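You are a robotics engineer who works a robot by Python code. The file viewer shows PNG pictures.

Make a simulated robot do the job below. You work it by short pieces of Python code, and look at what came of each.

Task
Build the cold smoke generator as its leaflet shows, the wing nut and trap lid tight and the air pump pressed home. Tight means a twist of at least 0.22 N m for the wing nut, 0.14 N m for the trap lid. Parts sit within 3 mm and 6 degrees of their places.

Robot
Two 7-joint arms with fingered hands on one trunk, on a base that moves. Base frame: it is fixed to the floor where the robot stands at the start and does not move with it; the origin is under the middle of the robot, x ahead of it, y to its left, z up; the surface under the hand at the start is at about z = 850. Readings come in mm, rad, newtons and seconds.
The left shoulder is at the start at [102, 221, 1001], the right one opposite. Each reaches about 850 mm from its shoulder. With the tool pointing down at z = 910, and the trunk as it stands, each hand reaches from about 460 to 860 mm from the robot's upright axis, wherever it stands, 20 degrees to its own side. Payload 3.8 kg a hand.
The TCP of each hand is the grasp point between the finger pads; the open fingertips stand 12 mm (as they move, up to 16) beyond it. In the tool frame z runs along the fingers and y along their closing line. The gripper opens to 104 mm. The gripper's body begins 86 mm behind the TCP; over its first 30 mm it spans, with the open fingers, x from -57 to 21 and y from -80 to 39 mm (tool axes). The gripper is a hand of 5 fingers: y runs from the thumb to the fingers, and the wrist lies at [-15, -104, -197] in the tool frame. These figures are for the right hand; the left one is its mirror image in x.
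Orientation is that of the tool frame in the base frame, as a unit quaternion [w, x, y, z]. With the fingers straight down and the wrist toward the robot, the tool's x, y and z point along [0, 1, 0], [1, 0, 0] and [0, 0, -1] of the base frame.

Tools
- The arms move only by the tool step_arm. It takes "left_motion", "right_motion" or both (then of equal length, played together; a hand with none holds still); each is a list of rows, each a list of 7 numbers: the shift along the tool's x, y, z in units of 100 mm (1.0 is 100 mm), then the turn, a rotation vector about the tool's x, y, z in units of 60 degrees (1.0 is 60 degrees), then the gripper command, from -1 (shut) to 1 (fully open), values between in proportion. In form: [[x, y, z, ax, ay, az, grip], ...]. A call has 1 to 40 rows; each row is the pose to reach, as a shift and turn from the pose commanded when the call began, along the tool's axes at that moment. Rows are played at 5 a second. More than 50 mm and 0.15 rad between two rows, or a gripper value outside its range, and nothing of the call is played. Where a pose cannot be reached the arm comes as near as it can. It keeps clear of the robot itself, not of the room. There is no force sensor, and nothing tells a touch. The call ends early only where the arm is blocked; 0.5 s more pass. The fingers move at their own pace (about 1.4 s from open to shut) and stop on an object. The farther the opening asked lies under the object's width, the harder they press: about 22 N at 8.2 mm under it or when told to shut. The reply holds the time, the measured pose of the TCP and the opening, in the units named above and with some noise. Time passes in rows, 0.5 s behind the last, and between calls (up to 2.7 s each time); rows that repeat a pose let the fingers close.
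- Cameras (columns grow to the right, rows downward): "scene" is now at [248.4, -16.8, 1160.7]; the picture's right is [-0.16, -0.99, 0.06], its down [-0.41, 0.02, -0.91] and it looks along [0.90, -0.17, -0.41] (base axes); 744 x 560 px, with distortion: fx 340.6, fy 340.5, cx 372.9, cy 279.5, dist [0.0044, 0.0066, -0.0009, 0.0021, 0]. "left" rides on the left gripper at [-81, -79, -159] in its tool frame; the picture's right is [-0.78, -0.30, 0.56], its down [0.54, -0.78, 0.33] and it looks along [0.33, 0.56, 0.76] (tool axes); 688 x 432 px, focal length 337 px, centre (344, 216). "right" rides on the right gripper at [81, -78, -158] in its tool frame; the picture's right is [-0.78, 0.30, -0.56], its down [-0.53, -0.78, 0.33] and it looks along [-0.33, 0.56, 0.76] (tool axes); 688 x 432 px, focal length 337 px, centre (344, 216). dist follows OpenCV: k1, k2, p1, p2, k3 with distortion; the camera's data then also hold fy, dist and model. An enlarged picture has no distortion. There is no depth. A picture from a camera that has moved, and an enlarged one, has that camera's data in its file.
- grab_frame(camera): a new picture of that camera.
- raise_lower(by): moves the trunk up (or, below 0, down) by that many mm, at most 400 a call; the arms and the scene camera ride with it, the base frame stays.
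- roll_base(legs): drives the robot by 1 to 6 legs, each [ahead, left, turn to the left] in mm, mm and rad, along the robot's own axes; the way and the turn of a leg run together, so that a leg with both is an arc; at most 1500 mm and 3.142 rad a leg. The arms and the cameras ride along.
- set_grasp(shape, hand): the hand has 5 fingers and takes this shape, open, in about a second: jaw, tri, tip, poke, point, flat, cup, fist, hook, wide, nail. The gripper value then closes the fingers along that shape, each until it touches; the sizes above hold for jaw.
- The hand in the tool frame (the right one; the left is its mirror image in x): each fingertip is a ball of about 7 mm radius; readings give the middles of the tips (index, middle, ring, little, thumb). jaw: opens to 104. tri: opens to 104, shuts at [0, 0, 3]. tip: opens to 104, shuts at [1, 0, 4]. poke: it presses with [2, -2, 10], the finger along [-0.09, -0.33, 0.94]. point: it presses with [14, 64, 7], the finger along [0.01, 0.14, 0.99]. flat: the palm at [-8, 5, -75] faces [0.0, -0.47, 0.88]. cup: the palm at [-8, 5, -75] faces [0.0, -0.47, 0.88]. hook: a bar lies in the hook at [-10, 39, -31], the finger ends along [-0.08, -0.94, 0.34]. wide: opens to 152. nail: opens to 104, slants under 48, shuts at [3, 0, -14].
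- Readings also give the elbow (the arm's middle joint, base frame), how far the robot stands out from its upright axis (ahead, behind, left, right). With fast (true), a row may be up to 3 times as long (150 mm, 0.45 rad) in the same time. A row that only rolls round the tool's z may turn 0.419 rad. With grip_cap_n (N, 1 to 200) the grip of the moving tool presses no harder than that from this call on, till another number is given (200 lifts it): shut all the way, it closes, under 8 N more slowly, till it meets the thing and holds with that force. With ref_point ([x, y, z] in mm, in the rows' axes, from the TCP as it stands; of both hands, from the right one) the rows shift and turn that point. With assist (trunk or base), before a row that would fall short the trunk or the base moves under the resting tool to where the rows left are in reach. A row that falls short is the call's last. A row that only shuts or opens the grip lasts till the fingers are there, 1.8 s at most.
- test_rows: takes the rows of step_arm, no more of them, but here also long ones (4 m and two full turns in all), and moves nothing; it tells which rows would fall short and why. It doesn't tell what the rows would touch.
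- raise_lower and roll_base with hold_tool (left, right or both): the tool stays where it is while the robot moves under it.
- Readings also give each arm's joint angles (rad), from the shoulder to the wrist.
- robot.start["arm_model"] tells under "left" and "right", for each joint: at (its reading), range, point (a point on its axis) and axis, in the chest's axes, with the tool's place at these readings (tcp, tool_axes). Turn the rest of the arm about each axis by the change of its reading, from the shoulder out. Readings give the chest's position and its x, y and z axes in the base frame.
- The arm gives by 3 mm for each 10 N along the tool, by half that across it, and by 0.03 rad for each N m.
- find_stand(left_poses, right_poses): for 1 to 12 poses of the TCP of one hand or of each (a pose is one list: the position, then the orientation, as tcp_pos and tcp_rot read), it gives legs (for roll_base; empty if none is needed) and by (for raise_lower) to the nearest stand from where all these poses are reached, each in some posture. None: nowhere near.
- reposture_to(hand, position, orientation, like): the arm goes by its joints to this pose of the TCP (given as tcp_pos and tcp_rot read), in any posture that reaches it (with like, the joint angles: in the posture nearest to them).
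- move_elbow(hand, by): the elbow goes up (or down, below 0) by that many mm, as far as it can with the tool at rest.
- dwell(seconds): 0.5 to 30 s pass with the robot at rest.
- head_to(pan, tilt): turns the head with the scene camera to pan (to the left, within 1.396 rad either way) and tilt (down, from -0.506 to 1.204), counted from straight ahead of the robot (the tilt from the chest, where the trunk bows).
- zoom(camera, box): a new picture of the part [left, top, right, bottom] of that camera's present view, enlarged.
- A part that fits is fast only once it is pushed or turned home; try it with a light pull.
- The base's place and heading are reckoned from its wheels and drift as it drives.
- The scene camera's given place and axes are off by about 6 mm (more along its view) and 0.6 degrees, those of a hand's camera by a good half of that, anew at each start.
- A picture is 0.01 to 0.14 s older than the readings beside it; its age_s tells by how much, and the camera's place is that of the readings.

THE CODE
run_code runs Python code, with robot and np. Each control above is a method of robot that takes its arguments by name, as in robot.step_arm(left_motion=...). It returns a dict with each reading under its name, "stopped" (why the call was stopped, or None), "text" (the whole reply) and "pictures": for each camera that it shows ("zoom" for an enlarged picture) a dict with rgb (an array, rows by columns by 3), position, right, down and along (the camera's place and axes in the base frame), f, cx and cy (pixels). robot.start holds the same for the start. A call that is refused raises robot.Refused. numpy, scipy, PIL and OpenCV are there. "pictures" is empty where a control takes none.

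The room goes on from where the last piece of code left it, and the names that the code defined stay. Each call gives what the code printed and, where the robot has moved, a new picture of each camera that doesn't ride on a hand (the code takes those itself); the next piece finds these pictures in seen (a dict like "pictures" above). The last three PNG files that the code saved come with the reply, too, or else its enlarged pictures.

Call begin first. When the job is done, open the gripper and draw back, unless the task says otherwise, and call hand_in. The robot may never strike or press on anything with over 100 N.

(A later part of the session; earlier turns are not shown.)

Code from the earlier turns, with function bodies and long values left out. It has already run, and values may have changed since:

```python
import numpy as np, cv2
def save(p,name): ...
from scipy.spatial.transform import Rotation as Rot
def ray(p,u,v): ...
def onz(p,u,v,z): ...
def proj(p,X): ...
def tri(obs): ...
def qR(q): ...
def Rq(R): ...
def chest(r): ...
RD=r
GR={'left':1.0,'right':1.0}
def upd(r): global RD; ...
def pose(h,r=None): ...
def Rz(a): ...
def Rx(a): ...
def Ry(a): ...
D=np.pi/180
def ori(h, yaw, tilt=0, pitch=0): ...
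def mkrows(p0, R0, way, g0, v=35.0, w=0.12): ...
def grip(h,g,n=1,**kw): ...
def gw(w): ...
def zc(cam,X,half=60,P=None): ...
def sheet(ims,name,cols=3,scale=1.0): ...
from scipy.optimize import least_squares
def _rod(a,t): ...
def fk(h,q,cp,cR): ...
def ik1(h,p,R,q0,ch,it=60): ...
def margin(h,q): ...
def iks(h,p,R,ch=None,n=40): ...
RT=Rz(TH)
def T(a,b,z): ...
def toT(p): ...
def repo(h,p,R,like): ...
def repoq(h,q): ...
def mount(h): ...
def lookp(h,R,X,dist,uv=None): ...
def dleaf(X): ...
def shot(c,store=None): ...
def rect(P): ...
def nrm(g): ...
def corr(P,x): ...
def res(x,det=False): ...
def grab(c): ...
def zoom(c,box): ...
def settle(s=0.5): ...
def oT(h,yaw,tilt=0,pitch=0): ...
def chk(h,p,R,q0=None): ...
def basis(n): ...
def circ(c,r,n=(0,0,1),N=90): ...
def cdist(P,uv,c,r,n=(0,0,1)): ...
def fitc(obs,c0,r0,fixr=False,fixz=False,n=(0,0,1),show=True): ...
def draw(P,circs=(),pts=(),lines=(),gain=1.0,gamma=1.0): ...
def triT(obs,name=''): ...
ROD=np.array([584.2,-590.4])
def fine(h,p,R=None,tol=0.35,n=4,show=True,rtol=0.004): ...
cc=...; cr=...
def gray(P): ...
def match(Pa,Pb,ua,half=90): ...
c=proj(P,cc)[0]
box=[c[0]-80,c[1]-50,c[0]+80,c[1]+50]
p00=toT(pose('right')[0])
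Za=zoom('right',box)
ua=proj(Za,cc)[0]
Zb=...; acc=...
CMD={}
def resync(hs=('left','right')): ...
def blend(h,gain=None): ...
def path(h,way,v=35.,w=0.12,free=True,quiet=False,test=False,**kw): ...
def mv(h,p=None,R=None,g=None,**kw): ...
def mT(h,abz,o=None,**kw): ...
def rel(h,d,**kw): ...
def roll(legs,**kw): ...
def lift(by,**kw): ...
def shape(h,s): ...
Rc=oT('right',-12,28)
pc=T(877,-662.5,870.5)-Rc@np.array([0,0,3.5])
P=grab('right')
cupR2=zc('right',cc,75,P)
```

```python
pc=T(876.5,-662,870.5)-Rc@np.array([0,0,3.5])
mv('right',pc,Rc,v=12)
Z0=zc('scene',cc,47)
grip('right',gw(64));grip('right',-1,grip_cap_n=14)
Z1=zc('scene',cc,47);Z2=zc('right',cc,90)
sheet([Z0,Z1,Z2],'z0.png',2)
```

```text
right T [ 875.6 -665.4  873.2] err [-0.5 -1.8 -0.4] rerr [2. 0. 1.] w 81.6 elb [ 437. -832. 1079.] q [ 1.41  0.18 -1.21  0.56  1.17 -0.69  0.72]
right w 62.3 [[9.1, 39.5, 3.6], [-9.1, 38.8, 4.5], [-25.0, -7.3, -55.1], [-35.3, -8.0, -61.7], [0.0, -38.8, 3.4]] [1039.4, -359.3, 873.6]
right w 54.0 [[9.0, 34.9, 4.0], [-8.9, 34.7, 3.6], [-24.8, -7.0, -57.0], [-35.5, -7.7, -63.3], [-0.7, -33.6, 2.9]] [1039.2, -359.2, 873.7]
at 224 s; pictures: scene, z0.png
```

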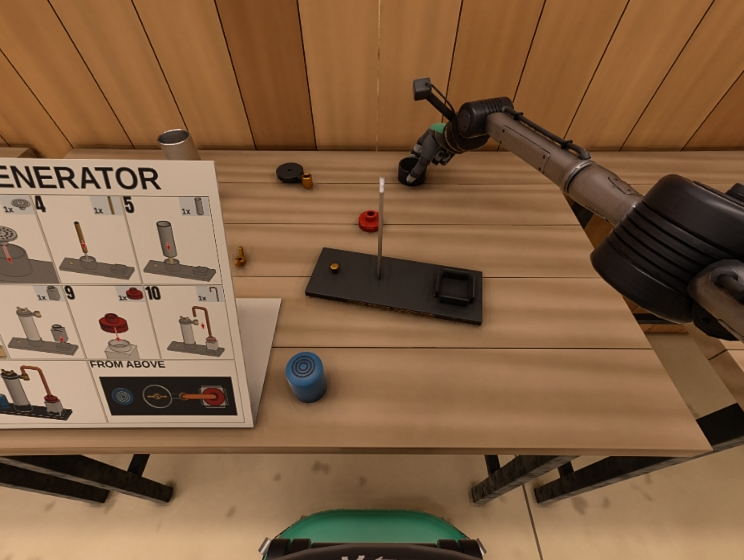

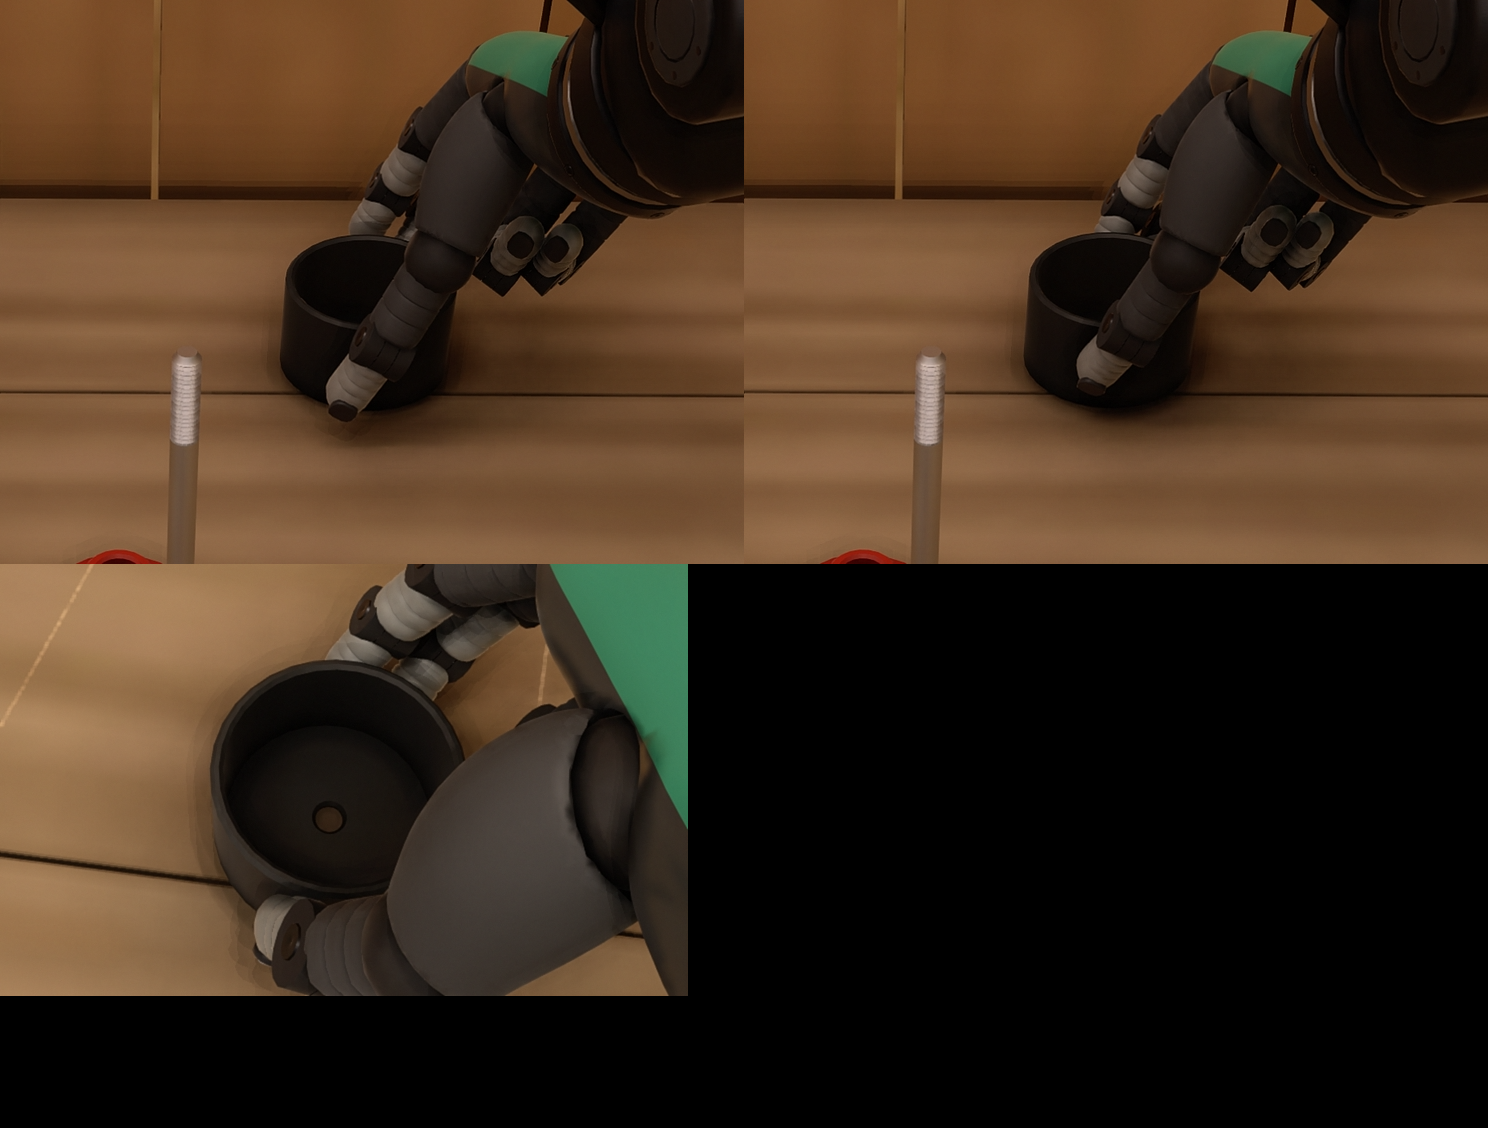

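```python
rel('right',(0,0,30),v=10)
rel('right',(-60,-30,200),v=30)
Rc=oT('right',15,28)
pt=T(*ROD,1049+25+20.5)-Rc@np.array([0,0,3.5])
mv('right',pt+[0,0,15],Rc,v=30)
mv('right',pt,Rc)
upd(robot.head_to(pan=0,tilt=0.45));settle()
X=T(*ROD,1080)
Z1=zc('scene',X,60);Z2=zc('right',X,90)
sheet([Z1,Z2],'z0.png',2)
```

```text
right T [ 875.6 -664.2  904. ] err [-0.4 -0.2  0.5] rerr [ 0. -1.  2.] w 51.8 elb [ 437. -843. 1095.] q [ 1.44  0.23 -1.2   0.65  1.14 -0.76  0.77]
right T [ 816.9 -693.9 1103.7] err [1.  0.2 0.1] rerr [2. 0. 0.] w 51.8 elb [ 419. -928. 1160.] q [ 1.67  0.52 -1.15  1.16  1.18 -1.16  0.98]
right T [ 582.6 -591.8 1111.9] err [-2.1  0.2 -0.7] rerr [-5. -5. -5.] w 51.6 elb [ 380. -994. 1143.] q [ 1.58  0.78 -1.07  2.    1.37 -1.26  1.12]
right T [ 584.5 -592.5 1096.1] err [-0.1 -0.5 -1.5] rerr [-3. -4. -5.] w 51.6 elb [ 374. -995. 1137.] q [ 1.55  0.79 -1.08  2.02  1.34 -1.23  1.12]
at 235 s; pictures: scene, z0.png
```

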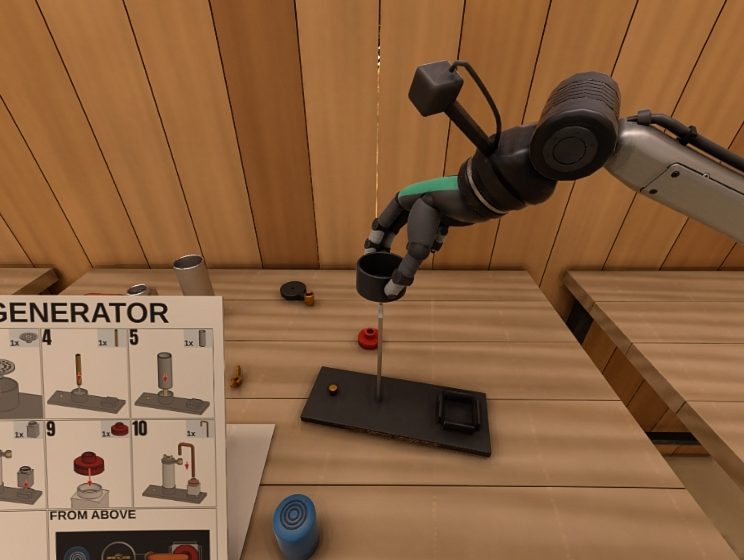

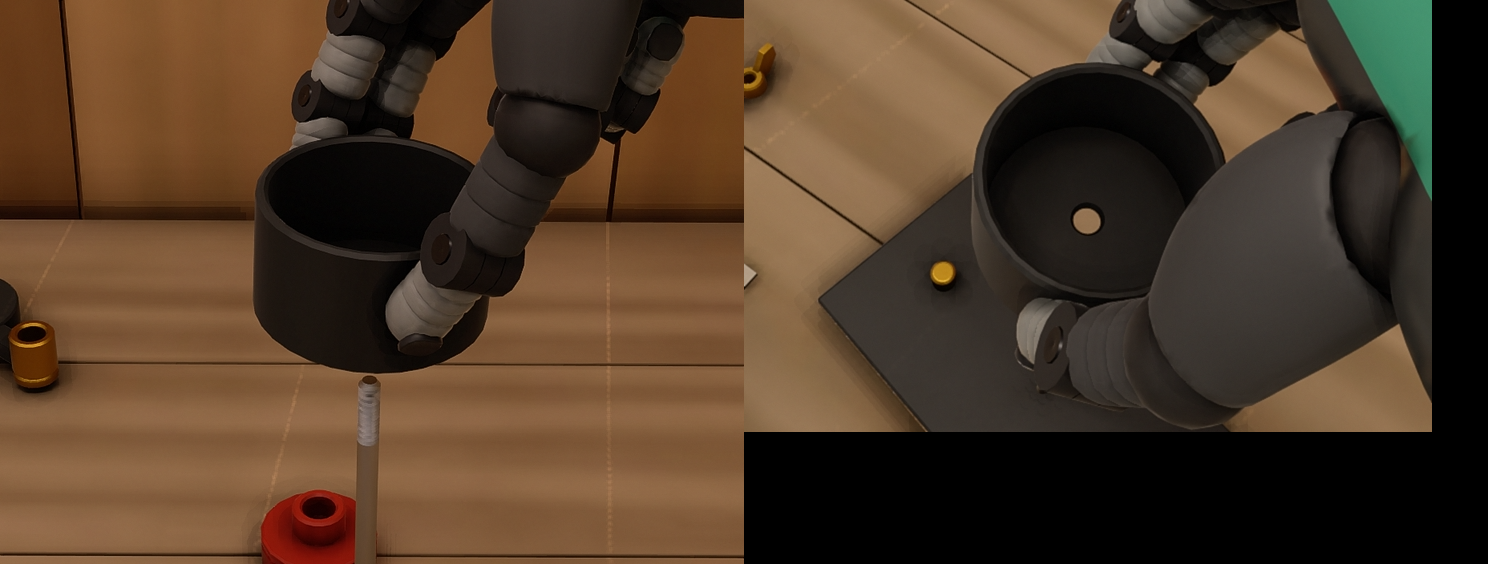

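```python
def fitcyl(obs,c0,n0=(0,0,1),wt=0.02,show=True):
    # obs: (P, h, r, pts); returns origin and axis
    n0=np.array(n0,float)
    def un(x):
        n=n0+np.array([x[3],x[4],0])/100;return x[:3],n/np.linalg.norm(n)
    def f(x):
        c,n=un(x);return np.r_[np.concatenate([cdist(P,np.array(uv,float),c+n*h,r,n) if r>0 else (proj(P,c+n*h)[0]-np.array(uv[0]))*np.linalg.norm(c-P['position'])/P['f'] for P,h,r,uv in obs]),wt*x[3:],1e-3*(x[:3]-c0)]
    s=least_squares(f,np.r_[c0,0,0]);c,n=un(s.x)
    if show: print('cyl T',toT(c).round(2),'tilt deg (a,b)',(toT(n)[:2]/D).round(2),'rms %.2f'%np.sqrt(np.mean(s.fun[:-5]**2)))
    return c,n
def off(pts,dx,dy=0): return [(u-dx,v-dy) for u,v in pts]
c,n=fitcyl([(Z1,31.3,29.75,[(370,137),(256,190),(370,261),(450,152),(290,240)]),(Z1,0,29.75,[(370,373),(300,358),(450,358),(256,312)]),
 (Z2,31.3,29.75,off([(1100,63),(974,170),(1222,150),(1010,92),(1185,90),(1000,255),(1090,298)],744)),(Z2,3,0,off([(1087,219)],744))],T(*ROD,1074))
print('rod by scene',toT(onz(Z1,370,380,1049.2)))
sheet([draw(Z1,[(c+n*31.3,29.75,n),(c,29.75,n)],[T(*ROD,1049.2)]),draw(Z2,[(c+n*31.3,29.75,n),(c+3*n,4,n),(c+3*n,26.5,n)],[T(*ROD,1049.2)])],'z0.png',2)
print(RD['right_fingertips'])
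```

```text
cyl T [ 585.76 -590.25 1073.43] tilt deg (a,b) [ 0.05 -0.75] rms 0.52
rod by scene [ 584.27  -590.348 1049.2  ]
[[8.8, 34.6, 3.5], [-8.7, 34.0, 4.1], [-24.4, -4.8, -65.9], [-36.9, -5.9, -71.5], [-0.7, -33.6, 2.9]]
at 235 s; pictures: z0.png
```

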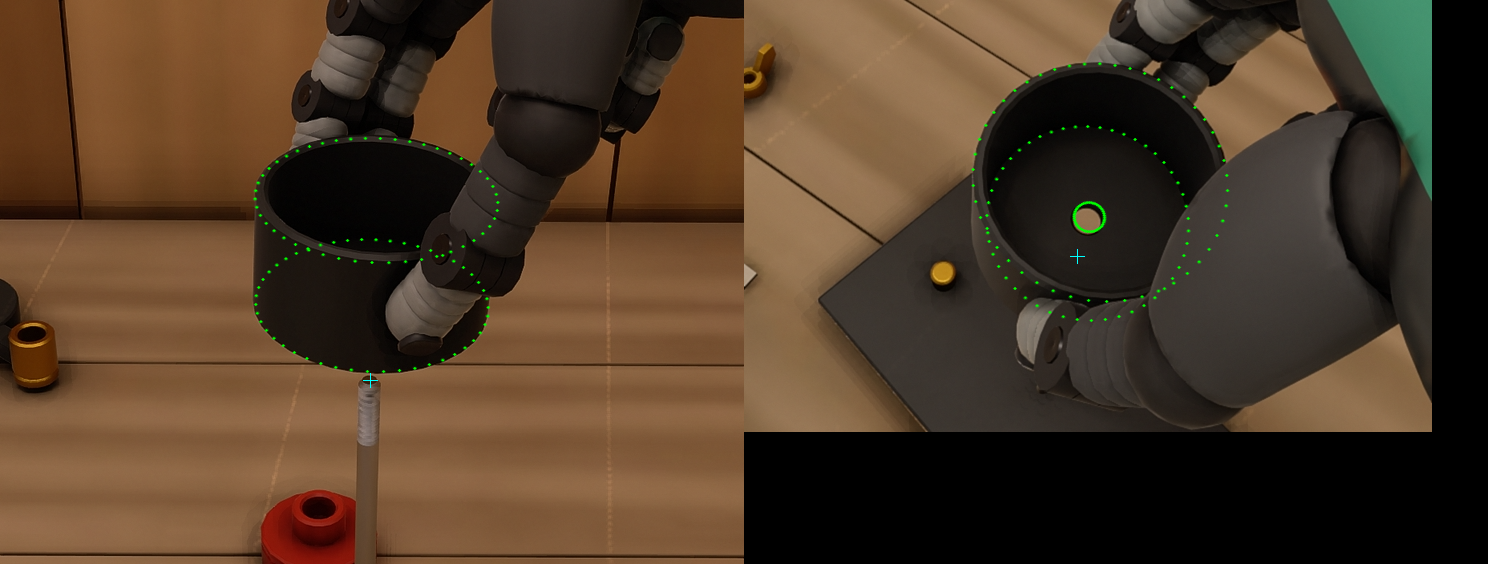

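```python
rel('right',(-1.2,0,-22.3),v=8)
Z2=zc('right',T(*ROD,1052),36);Z1=zc('scene',T(*ROD,1060),47)
sheet([Z1,draw(Z2,gamma=0.7)],'z0.png',2)
```

```text
right T [ 584.3 -591.3 1073.8] err [ 0.9  0.8 -1.2] rerr [-3. -3. -4.] w 51.3 elb [  371. -1000.  1128.] q [ 1.52  0.81 -1.12  2.04  1.3  -1.18  1.13]
at 239 s; pictures: scene, z0.png
```

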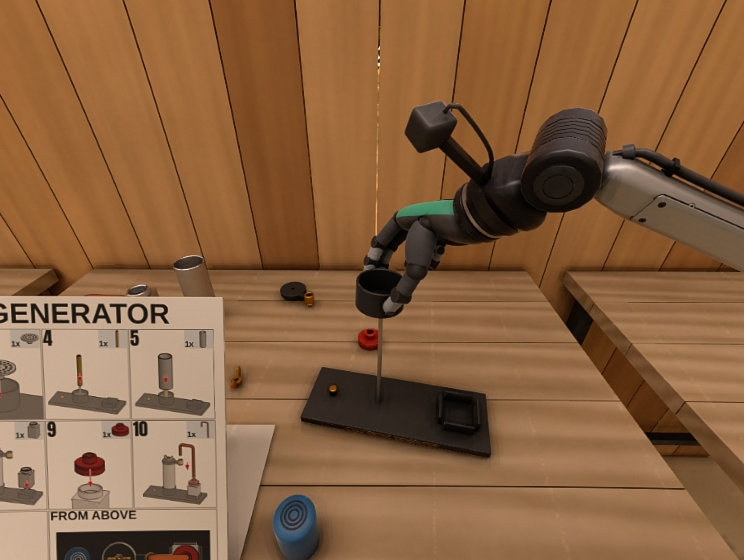

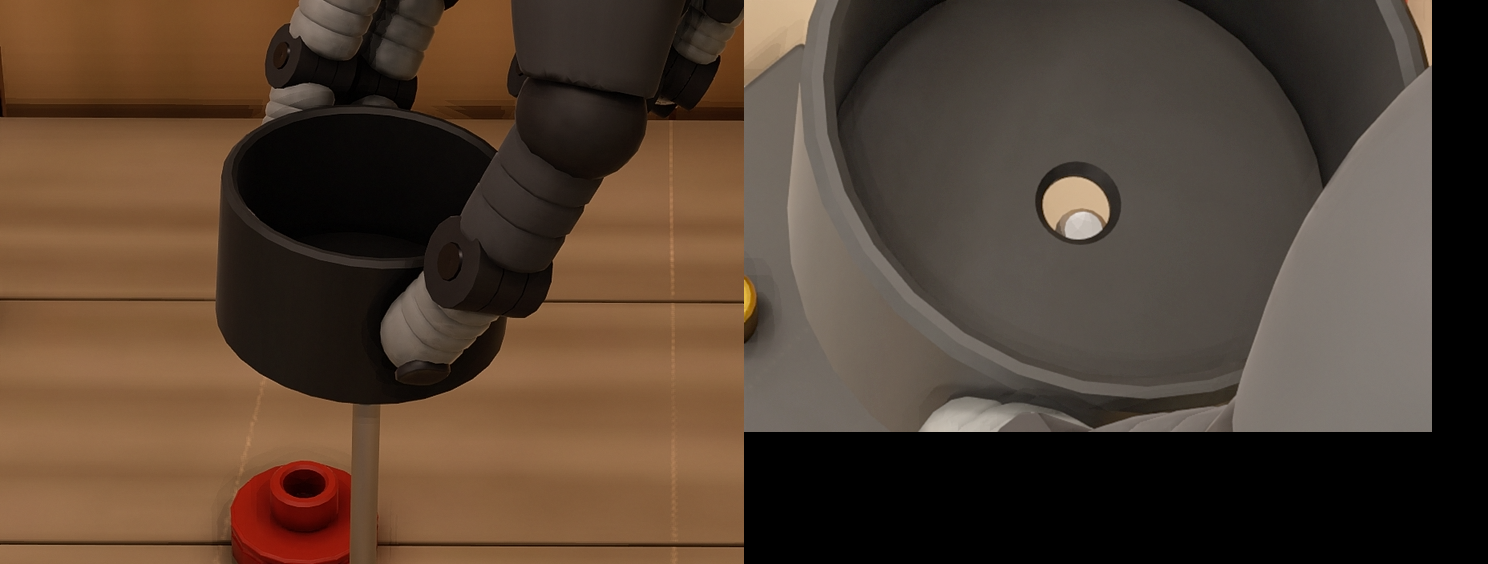

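```python
hh=onz(Z2,1078-744,203,1054);tt=onz(Z2,1082-744,226,1049.2);d=toT(tt-hh);print(d)
rel('right',(d[0]*0.9,d[1]*0.9,0))
rel('right',(0,0,-10),v=3,free=False)
Z2=zc('right',T(*ROD,1045),50);Z1=zc('scene',T(*ROD,1050),47)
sheet([Z1,draw(Z2,gamma=0.7)],'z0.png',2)
```

```text
[-0.081 -1.125 -4.8  ]
right T [ 583.8 -593.5 1074.1] err [ 0.3 -0.6 -0.7] rerr [-2. -3. -3.] w 51.3 elb [ 371. -998. 1130.] q [ 1.52  0.82 -1.11  2.05  1.3  -1.18  1.13]
right T [ 583.5 -593.  1063. ] err [-0.   0.  -1.6] rerr [-2.  1. -2.] w 51.3 elb [  369. -1001.  1124.] q [ 1.5   0.82 -1.12  2.05  1.28 -1.17  1.12]
at 243 s; pictures: scene, z0.png
```

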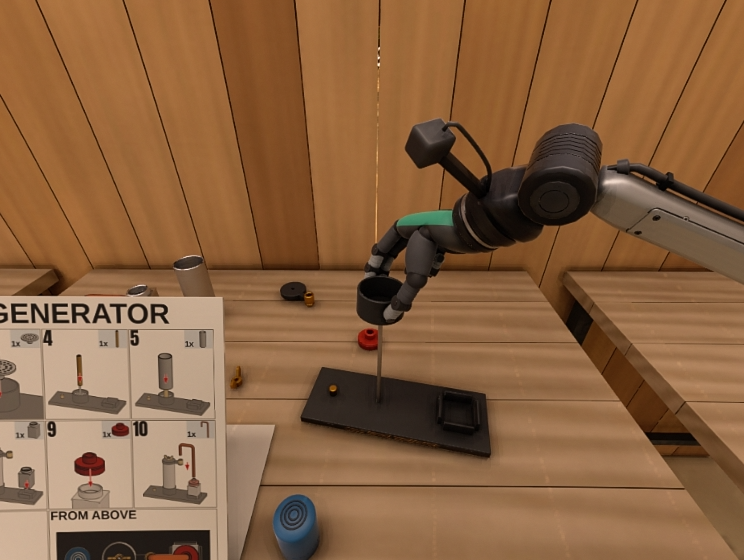

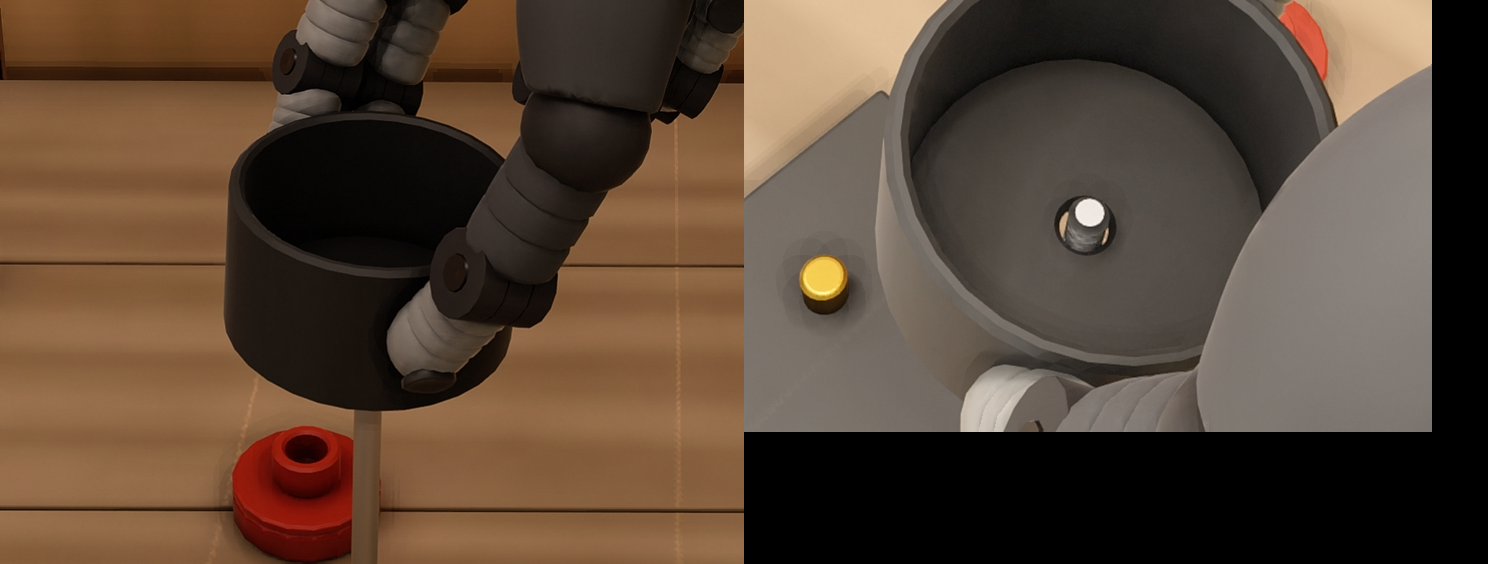

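```python
ims=[]
for dz in [-50,-55,-55]:
    rel('right',(0,0,dz),v=8)
    ims.append(draw(zc('right',CMD['right'][0]-[0,0,15],70),gamma=0.7))
ims.append(zc('scene',T(*ROD,950),110))
sheet(ims,'z0.png',2)
```

```text
right T [ 583.5 -592.2 1015.8] err [-0.1  0.9  1.2] rerr [-2. -2. -3.] w 51.5 elb [  362. -1006.  1107.] q [ 1.4   0.84 -1.17  2.08  1.18 -1.09  1.13]
right T [ 582.7 -592.   959.1] err [-0.9  0.9 -0.8] rerr [ 0. -1. -0.] w 50.8 elb [  354. -1009.  1084.] q [ 1.32  0.86 -1.25  2.08  1.07 -0.98  1.14]
right T [ 583.1 -592.5  903.5] err [-0.3  0.2 -1.2] rerr [-1.  1. -1.] w 51.4 elb [  345. -1008.  1062.] q [ 1.21  0.86 -1.29  2.05  0.94 -0.89  1.15]
at 252 s; pictures: scene, z0.png
```

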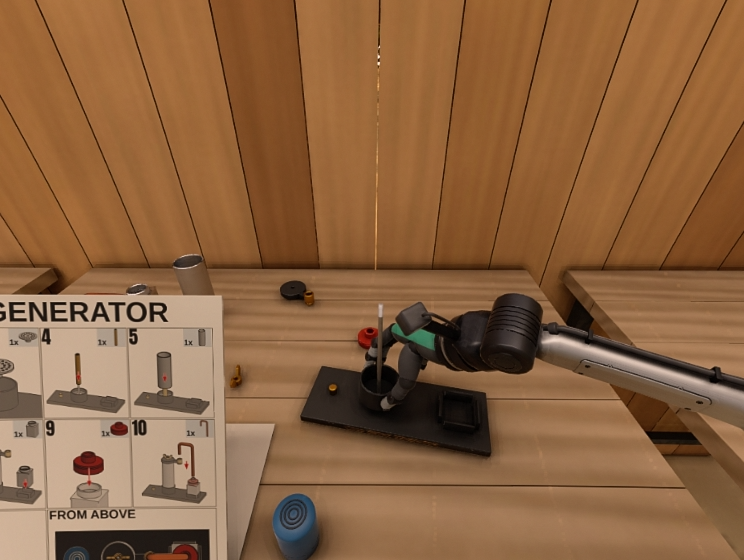

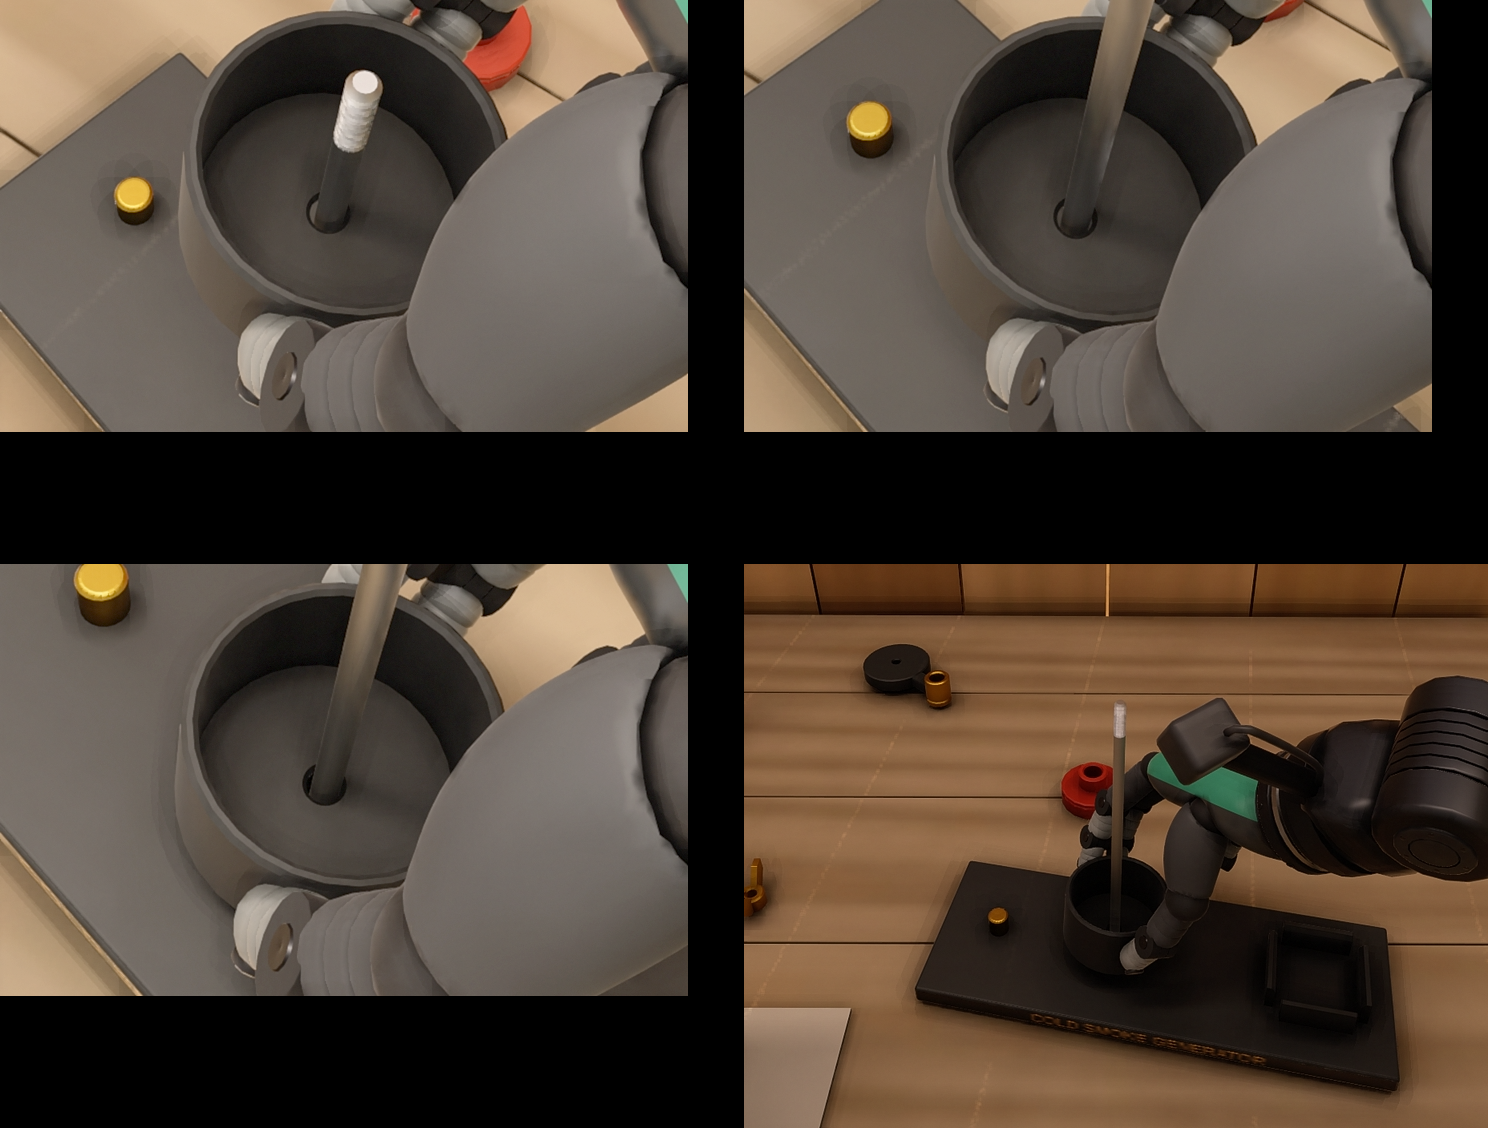

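```python
mT('right',(583.3,-593.2,885.3),v=5,free=False)
grip('right',gw(82))
R=CMD['right'][1]
mv('right',CMD['right'][0]-R[:,2]*50,v=12)
rel('right',(10,-80,80),v=25)
Z2=zc('right',T(*ROD,880),60);Z1=zc('scene',T(*ROD,880),47)
sheet([Z1,draw(Z2,gamma=0.7)],'z0.png',2)
```

```text
right T [ 584.  -592.2  887. ] err [0.7 1.  1.7] rerr [-1. -5.  0.] w 51.9 elb [  345. -1006.  1054.] q [ 1.18  0.85 -1.3   2.03  0.91 -0.86  1.14]
right w 82.7 [[9.0, 46.7, 2.8], [-8.7, 48.8, 3.4], [-25.2, -7.0, -55.7], [-36.2, -7.8, -63.2], [0.5, -49.5, 2.4]] [739.0, -381.2, 884.6]
right T [ 588.7 -615.9  929.7] err [-0.5 -0.1  0.2] rerr [-1. -2. -0.] w 82.7 elb [  336. -1020.  1079.] q [ 1.26  0.92 -1.27  2.06  1.06 -0.89  1.08]
right T [ 599.5 -695.3 1009.1] err [ 0.4  0.5 -0.4] rerr [ 0. -0. -2.] w 82.7 elb [  302. -1058.  1118.] q [ 1.36  1.12 -1.12  2.05  1.43 -0.98  0.82]
at 261 s; pictures: scene, z0.png
```

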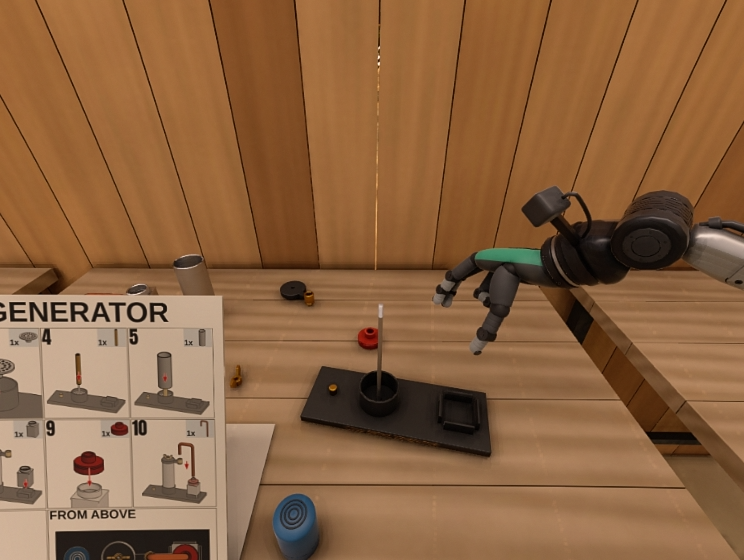

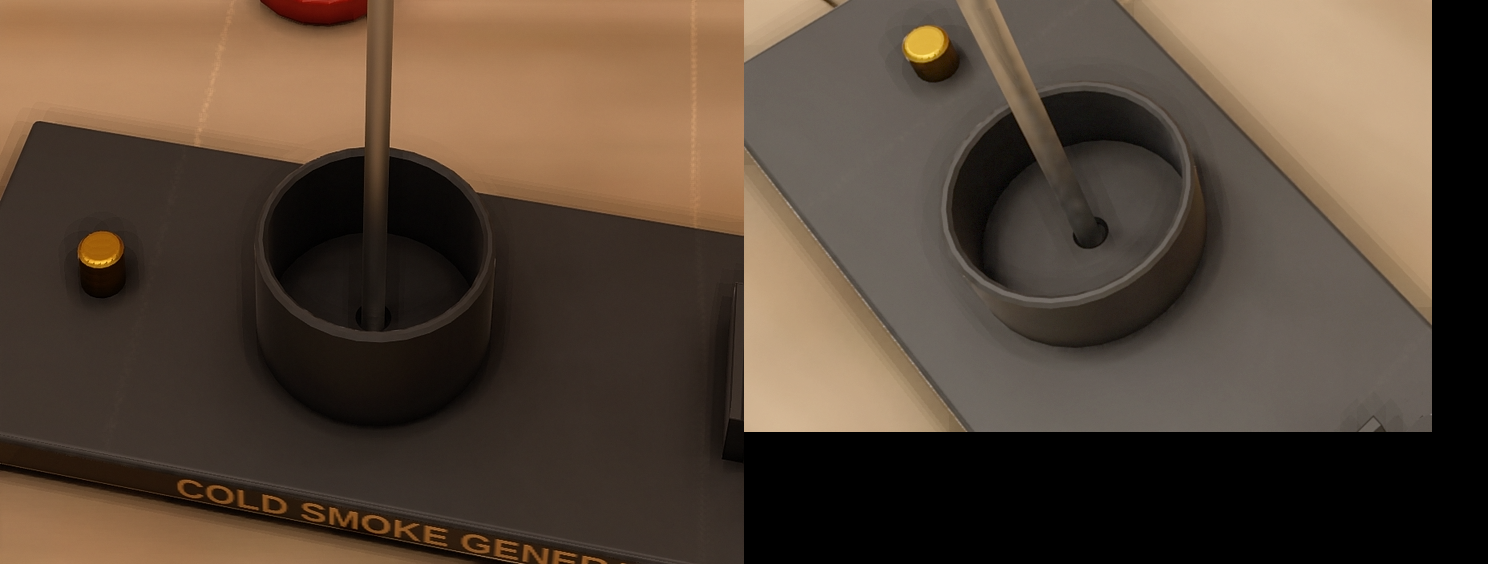

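```python
mT('right',(560,-820,1150),(15,20))
mT('right',(520,-860,1330),(20,15))
resync('left')
mT('left',(520,-330,1330),(-25,15))
roll([[-65,0,0],[0,455,0]])
upd(robot.head_to(pan=0.1,tilt=0.55));settle()
print(toT(RD['left_tcp_pos']),toT(RD['right_tcp_pos']),toT(RD['left_elbow']),toT(RD['right_elbow']))
```

```text
right T [ 562.8 -819.8 1149.6] err [ 2.8  0.2 -0.4] rerr [ 8. -4. -3.] w 82.7 elb [  243. -1087.  1163.] q [ 1.61  1.35 -0.94  1.98  1.79 -1.35  0.55]
right T [ 521.4 -861.6 1328.8] err [ 1.4 -1.6 -1.2] rerr [5. 4. 8.] w 82.7 elb [  307. -1044.  1228.] q [ 2.    1.03 -0.78  1.54  1.8  -1.92  0.44]
left T [ 518.6 -330.  1330.5] err [-1.4  0.   0.5] rerr [1. 1. 2.] w 97.3 elb [ 258. -116. 1277.] q [ 2.5   1.1  -1.48  1.54  2.1  -1.68  0.33]
robot T [  37.091 -125.937    0.322] [495.0, 372.0, 531.0, 536.0]
[ 451.15   130.154 1329.9  ] [ 456.898 -400.898 1328.6  ] [ 189.733  340.629 1276.3  ] [ 241.886 -585.998 1227.4  ]
at 273 s; pictures: scene
```

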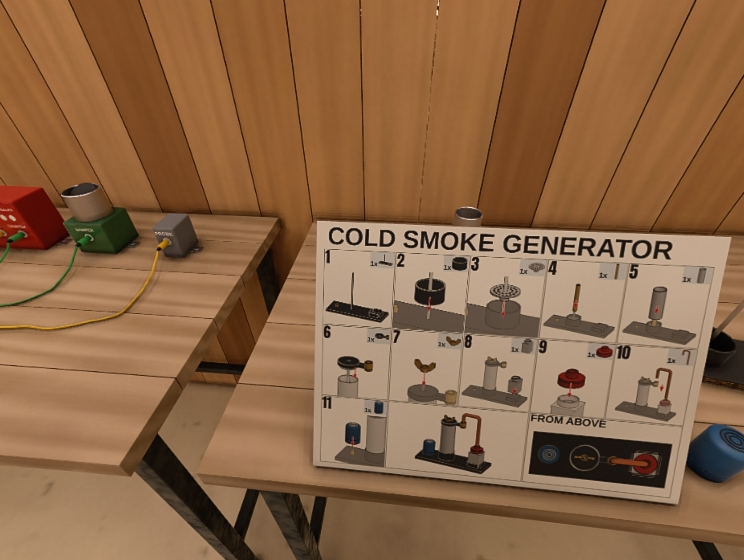

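```python
S=grab('scene')
LFT=np.array([toT(onz(S,317,221,1127)),toT(onz(S,731,238,1127)),toT(onz(S,679,504,853)),toT(onz(S,314,467,853))]);print(LFT)
LF=np.array([T(*x) for x in LFT])
def body(h,q):
    p,R,pts,axs=fk(h,q,*chest(RD));s=1 if h=='right' else -1
    sp=[('tips',(0,50,0),12),('tips',(0,-50,0),12),('palm',(-18*s,20,-70),42),('palm',(-15*s,-40,-105),42),('flange',(-15*s,-71,-153),45),('cam',(81*s,-80,-165),33),('cam',(40*s,-78,-160),20)]
    out=[(n,p+R@np.array(c),r) for n,c,r in sp]
    out+=[('wrist',pts[5]+axs[5]*t,38) for t in (-25,0,25)]
    out+=[('fore',pts[3]+(pts[5]-pts[3])*t,45-12*t) for t in np.linspace(0.1,0.9,7)]+[('elbow',pts[3],65)]
    out+=[('upper',pts[1]+(pts[3]-pts[1])*t,60) for t in (0.3,0.6)]
    return out
OBST={}
def dseg(X,A,B):
    t=np.clip((X-A)@(B-A)/((B-A)@(B-A)),0,1);return np.linalg.norm(X-A-t*(B-A))
def chk(h,p,R,q0=None,show=True):
    q,ok=ik1(h,np.array(p,float),R,RD[h+'_joint angles'] if q0 is None else q0,chest(RD))
    pts=fk(h,q,*chest(RD))[2];B=body(h,q)
    dl=min((round(float(dleaf(c)[0]-r)),n) for n,c,r in B)
    ob={k:min((round(float(dseg(c,T(*A),T(*B_))-r-rr)),n) for n,c,r in B) for k,(A,B_,rr) in OBST.items()}
    if show: print('ik',ok,q.round(2),'m %.2f'%margin(h,q).min(),'elb',toT(pts[3]).round(),'wr',toT(pts[5]).round(),'leaf',dl,ob)
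    return q,ok
for abz,o in [((600,80,1150),(-35,28)),((630,40,1020),(-40,28)),((633,-35,885),(-40,28)),((633,-35,885),(-25,28))]:
    chk('left',T(*abz),oT('left',*o))
```

```text
[[ 483.166  -20.949 1127.   ]
 [ 486.337 -414.311 1127.   ]
 [ 359.539 -440.243  853.   ]
 [ 353.139  -17.729  853.   ]]
ik True [ 2.03  0.93 -1.61  1.29  2.26 -1.28 -0.08] m 0.60 elb [ 271.  313. 1224.] wr [ 575.  227. 1317.] leaf (140, 'tips') {}
ik True [ 1.82  0.81 -1.68  1.22  2.3  -1.09 -0.29] m 0.56 elb [ 304.  288. 1183.] wr [ 618.  188. 1187.] leaf (133, 'cam') {}
ik True [ 1.58  0.65 -1.71  1.18  2.26 -0.82 -0.34] m 0.61 elb [ 331.  251. 1127.] wr [ 621.  113. 1052.] leaf (83, 'cam') {}
ik True [ 1.65  0.75 -1.81  1.41  2.01 -0.58  0.11] m 0.76 elb [ 315.  275. 1141.] wr [ 583.  105. 1052.] leaf (67, 'cam') {}
at 275 s; pictures: none, as the robot has not moved
```

```python
mT('left',(600,90,1170),(-35,28))
mT('left',(620,40,1010),(-35,28));settle()
G0=T(633,-35,880)
g1=zc('left',G0,42);g1w=grab('left')
chk('left',T(610,110,950),oT('left',-15,65))
mT('left',(610,110,950),(-15,65));settle()
g2=zc('left',G0,42);g2w=grab('left')
sheet([g1,g2,g1w,g2w],'z0.png',2)
```

```text
left T [ 601.    90.9 1167.1] err [ 1.   0.9 -2.9] rerr [ 1. -3. -1.] w 97.3 elb [ 274.  308. 1227.] q [ 2.04  0.91 -1.55  1.23  2.25 -1.36 -0.08]
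left T [ 619.1   39.9 1010.6] err [-0.9 -0.1  0.6] rerr [ 1. -3. -1.] w 97.3 elb [ 287.  303. 1170.] q [ 1.77  0.9  -1.62  1.36  2.18 -1.01 -0.15]
ik True [ 1.34  1.07 -1.46  1.23  2.8  -0.94 -0.34] m 0.07 elb [ 239.  337. 1103.] wr [ 557.  316. 1020.] leaf (193, 'tips') {}
left T [610.8 110.8 950.4] err [0.8 0.8 0.4] rerr [-1.  2. -3.] w 97.3 elb [ 236.  335. 1090.] q [ 1.23  1.05 -1.29  1.23  2.68 -0.96 -0.27]
at 285 s; pictures: scene, z0.png
```

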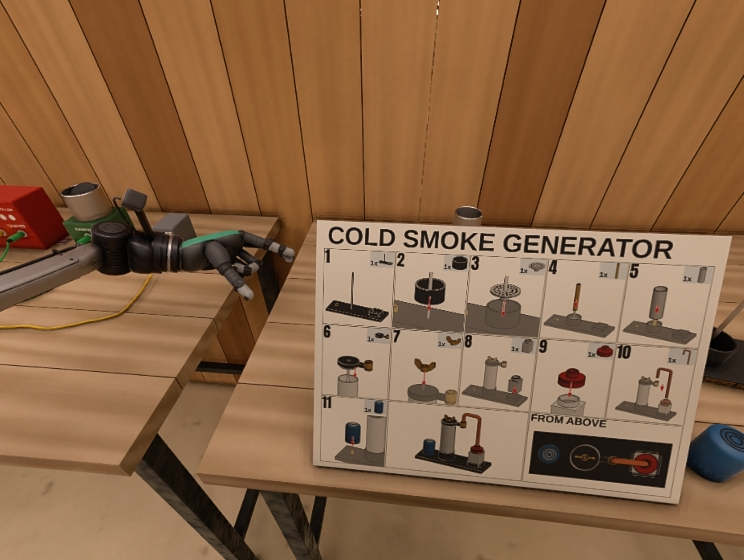

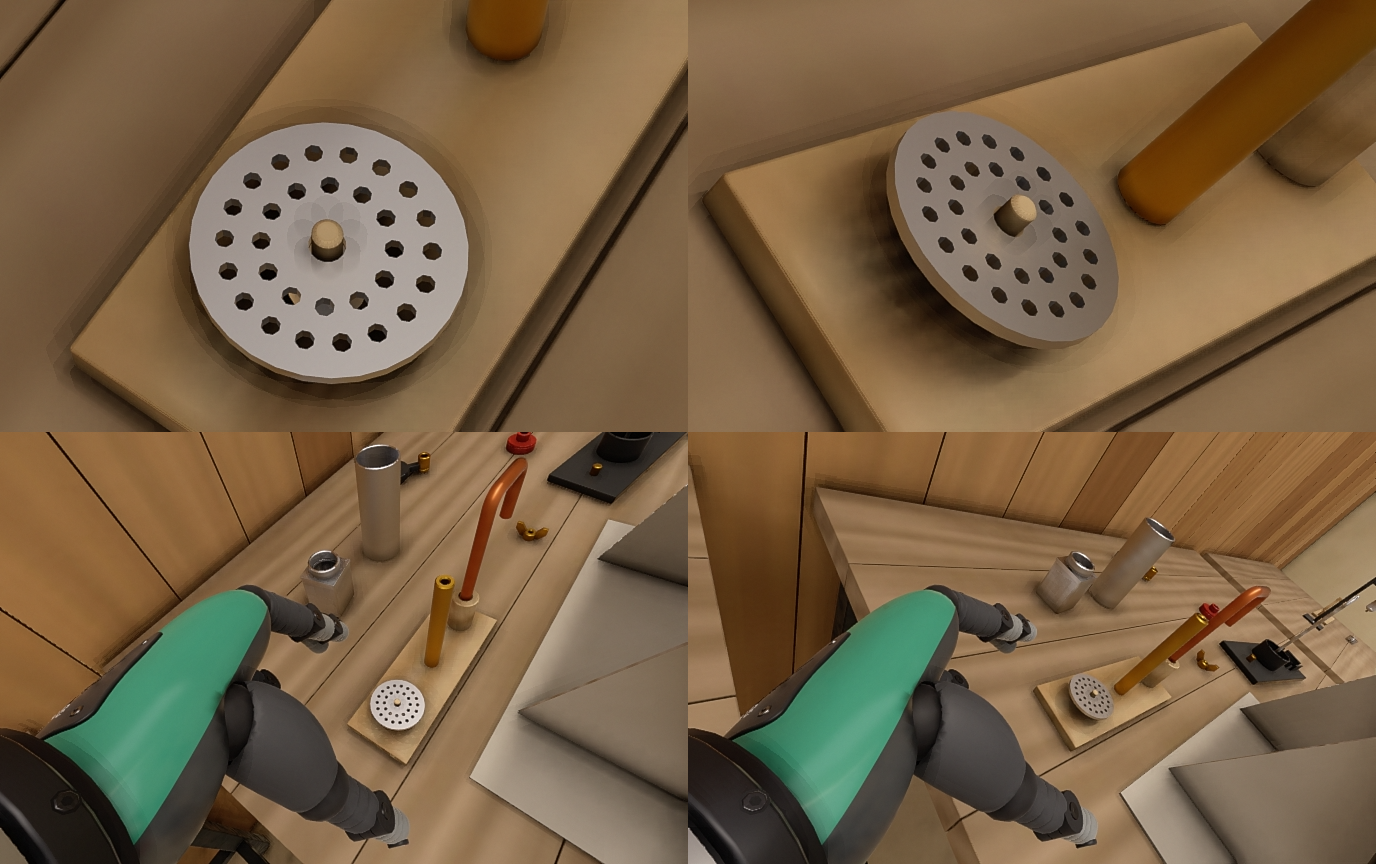

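```python
gc,gr=fitc([(g1,[(330,123),(468,245),(190,245),(330,377),(428,160),(232,160),(430,338),(228,336)]),(g2,off([(955,112),(895,175),(1118,280),(1062,341),(1040,150),(950,278),(1095,210)],688))],G0,25)
fitc([(g2,off([(1050,348),(945,287),(888,185),(1000,333)],688))],gc-[0,0,3],gr,fixr=True)
triT([(g1,327,234),(g2,1023-688,208)],'peg top')
triT([(g1,71,349),(g2,724-688,174)],'rack corner top')
triT([(g1w,444,581-432),(g2w,1200-688,618-432)],'brass top')
triT([(g1,505,32),(g2,1150-688,190)],'brass bottom')
print(toT(onz(g2,705-688,200,850)))
```

```text
circle T [633.04 -28.87 878.93] dia 51.74 rms 0.41
circle T [628.41  -8.25 895.05] dia 51.74 rms 0.20
peg top [633.24 -28.78 883.6 ] [0.37 0.37]
rack corner top [667.52  10.64 858.94] [0.59 0.59]
brass top [634.75 -98.36 983.35] [0.55 0.55]
brass bottom [632.91 -95.73 864.78] [1.07 1.07]
[667.865   9.959 850.   ]
at 285 s; pictures: none, as the robot has not moved
```

```python
mT('left',(620,20,980),(-35,28))
shape('left','tip')
Rg=oT('left',-35,28)
pg=T(633.1,-28.8,877)-Rg@np.array([0,0,3.5])
mv('left',pg+[0,0,50],Rg,g=gw(68))
mv('left',pg+[0,0,22],Rg,v=10)
grip('left',gw(68))
g3=zc('left',gc,70)
def tips(h):
    p,R=pose(h);return np.array(RD[h+'_fingertips'])@R.T+p
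save({'rgb':draw(g3,[(gc,gr)],tips('left')[[0,4]])},'z0.png')
print(toT(tips('left')))
```

```text
left T [620.6  18.7 982. ] err [ 0.6 -1.3  2. ] rerr [ 1.  1. -6.] w 97.3 elb [ 295.  297. 1134.] q [ 1.55  0.85 -1.38  1.37  2.   -1.03 -0.09]
left T [634.2 -25.8 928.5] err [ 0.1  1.7 -1.6] rerr [-4.  0. -1.] w 73.8 elb [ 320.  268. 1116.] q [ 1.49  0.72 -1.43  1.3   1.96 -0.92 -0.09]
left T [633.3 -27.8 903.6] err [-0.8 -0.3  1.5] rerr [-5. -0. -4.] w 72.6 elb [ 317.  269. 1104.] q [ 1.44  0.71 -1.42  1.28  1.96 -0.88 -0.12]
left w 72.6 [[-0.4, 41.3, 4.7], [9.0, -4.1, -46.1], [24.8, -6.9, -54.8], [35.3, -8.6, -60.8], [-0.1, -42.8, 3.3]] [610.4, 171.1, 903.6]
[[665.623 -53.578 899.759]
 [646.987  -0.986 939.97 ]
 [655.078  15.375 940.167]
 [660.645  26.239 940.491]
 [597.38   -4.414 900.622]]
at 293 s; pictures: scene, z0.png
```

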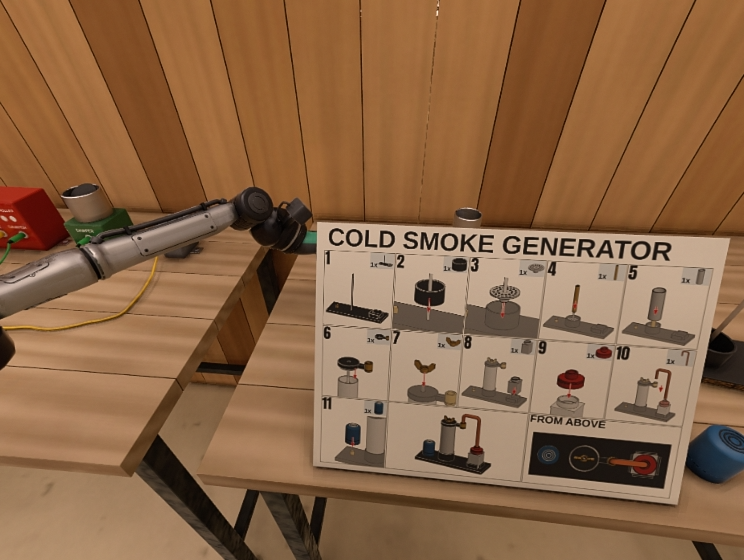

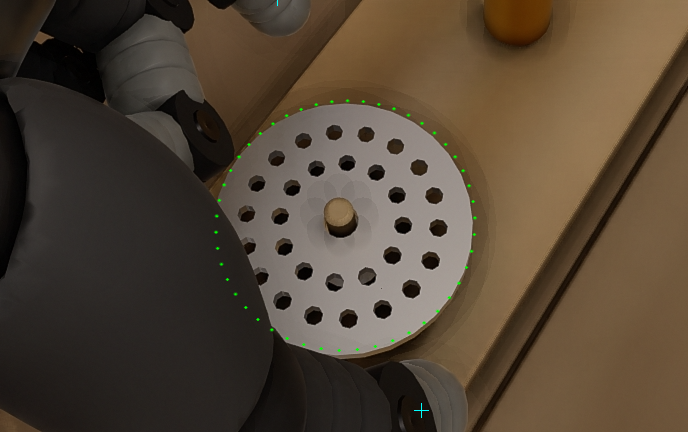

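```python
mv('left',pg+T(-0.3,0.3,-0.3),Rg,v=8)
grip('left',gw(58))
a1=zc('left',gc,70)
grip('left',-1,grip_cap_n=9)
a2=zc('left',gc,70)
print(toT(tips('left'))[[0,4]])
sheet([draw(a1,[(gc,gr)]),draw(a2,[(gc,gr)],tips('left')[[0,4]])],'z0.png',2)
```

```text
left T [633.5 -27.3 879.9] err [-0.2 -0.2  0.1] rerr [-4.  3.  3.] w 72.6 elb [ 316.  264. 1096.] q [ 1.43  0.71 -1.47  1.26  1.98 -0.84 -0.15]
left w 59.6 [[0.0, 37.3, 4.3], [9.0, -4.1, -46.1], [24.8, -6.9, -54.8], [36.8, -7.8, -60.7], [0.5, -37.2, 3.6]] [610.2, 171.4, 880.0]
left w 46.1 [[-0.9, 29.9, 3.8], [8.9, -4.5, -51.8], [24.5, -6.9, -58.9], [35.3, -7.9, -65.6], [0.1, -31.1, 3.0]] [610.4, 171.3, 879.7]
[[656.473 -46.678 876.755]
 [607.077 -10.863 877.025]]
at 297 s; pictures: scene, z0.png
```

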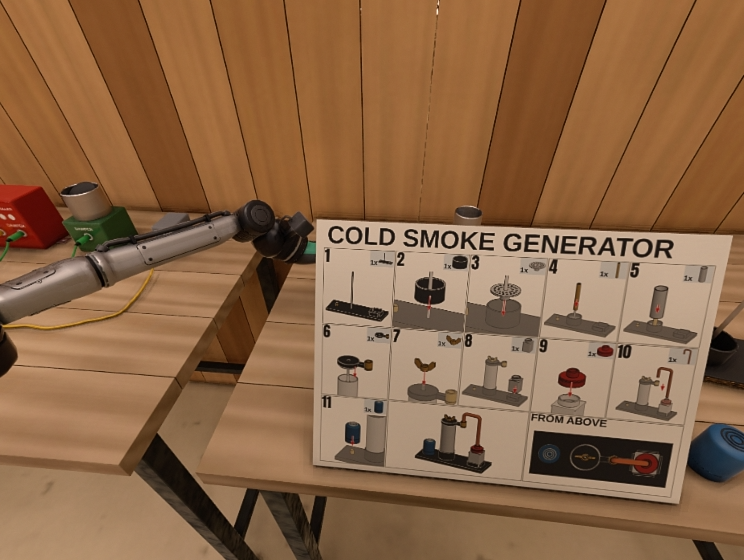

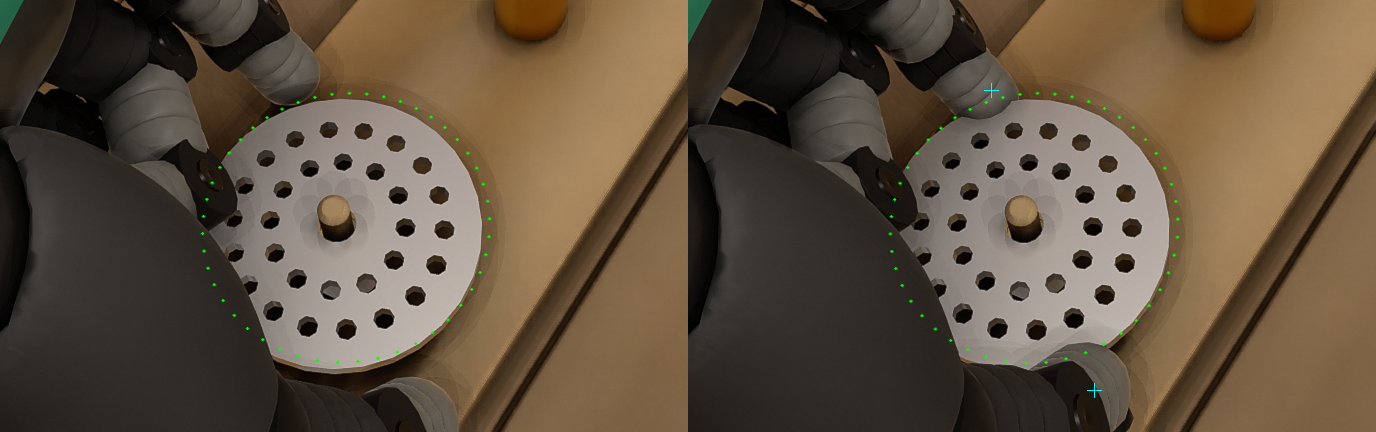

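```python
rel('left',(0,0,8),v=3,free=False)
a1=zc('left',gc+[0,0,8],70)
rel('left',(0,0,24),v=4)
a2=zc('left',gc+[0,0,32],70)
print(RD['left_fingertips'])
sheet([draw(a1,[(gc+[0,0,8],gr)]),draw(a2,[(gc+[0,0,32],gr)],tips('left')[[0,4]])],'z0.png',2)
```

```text
left T [633.7 -27.  888.2] err [-0.   0.2  0.4] rerr [-0.  1.  4.] w 45.0 elb [ 316.  265. 1102.] q [ 1.44  0.71 -1.46  1.27  1.98 -0.85 -0.14]
left T [634.6 -26.3 913.8] err [0.9 0.9 2. ] rerr [-0.  1.  4.] w 45.0 elb [ 316.  269. 1110.] q [ 1.47  0.72 -1.45  1.3   1.97 -0.88 -0.1 ]
[[-0.1, 30.2, 3.7], [8.2, -2.2, -59.0], [24.9, -4.9, -65.0], [37.2, -6.2, -70.7], [0.1, -31.1, 3.0]]
at 299 s; pictures: scene, z0.png
```

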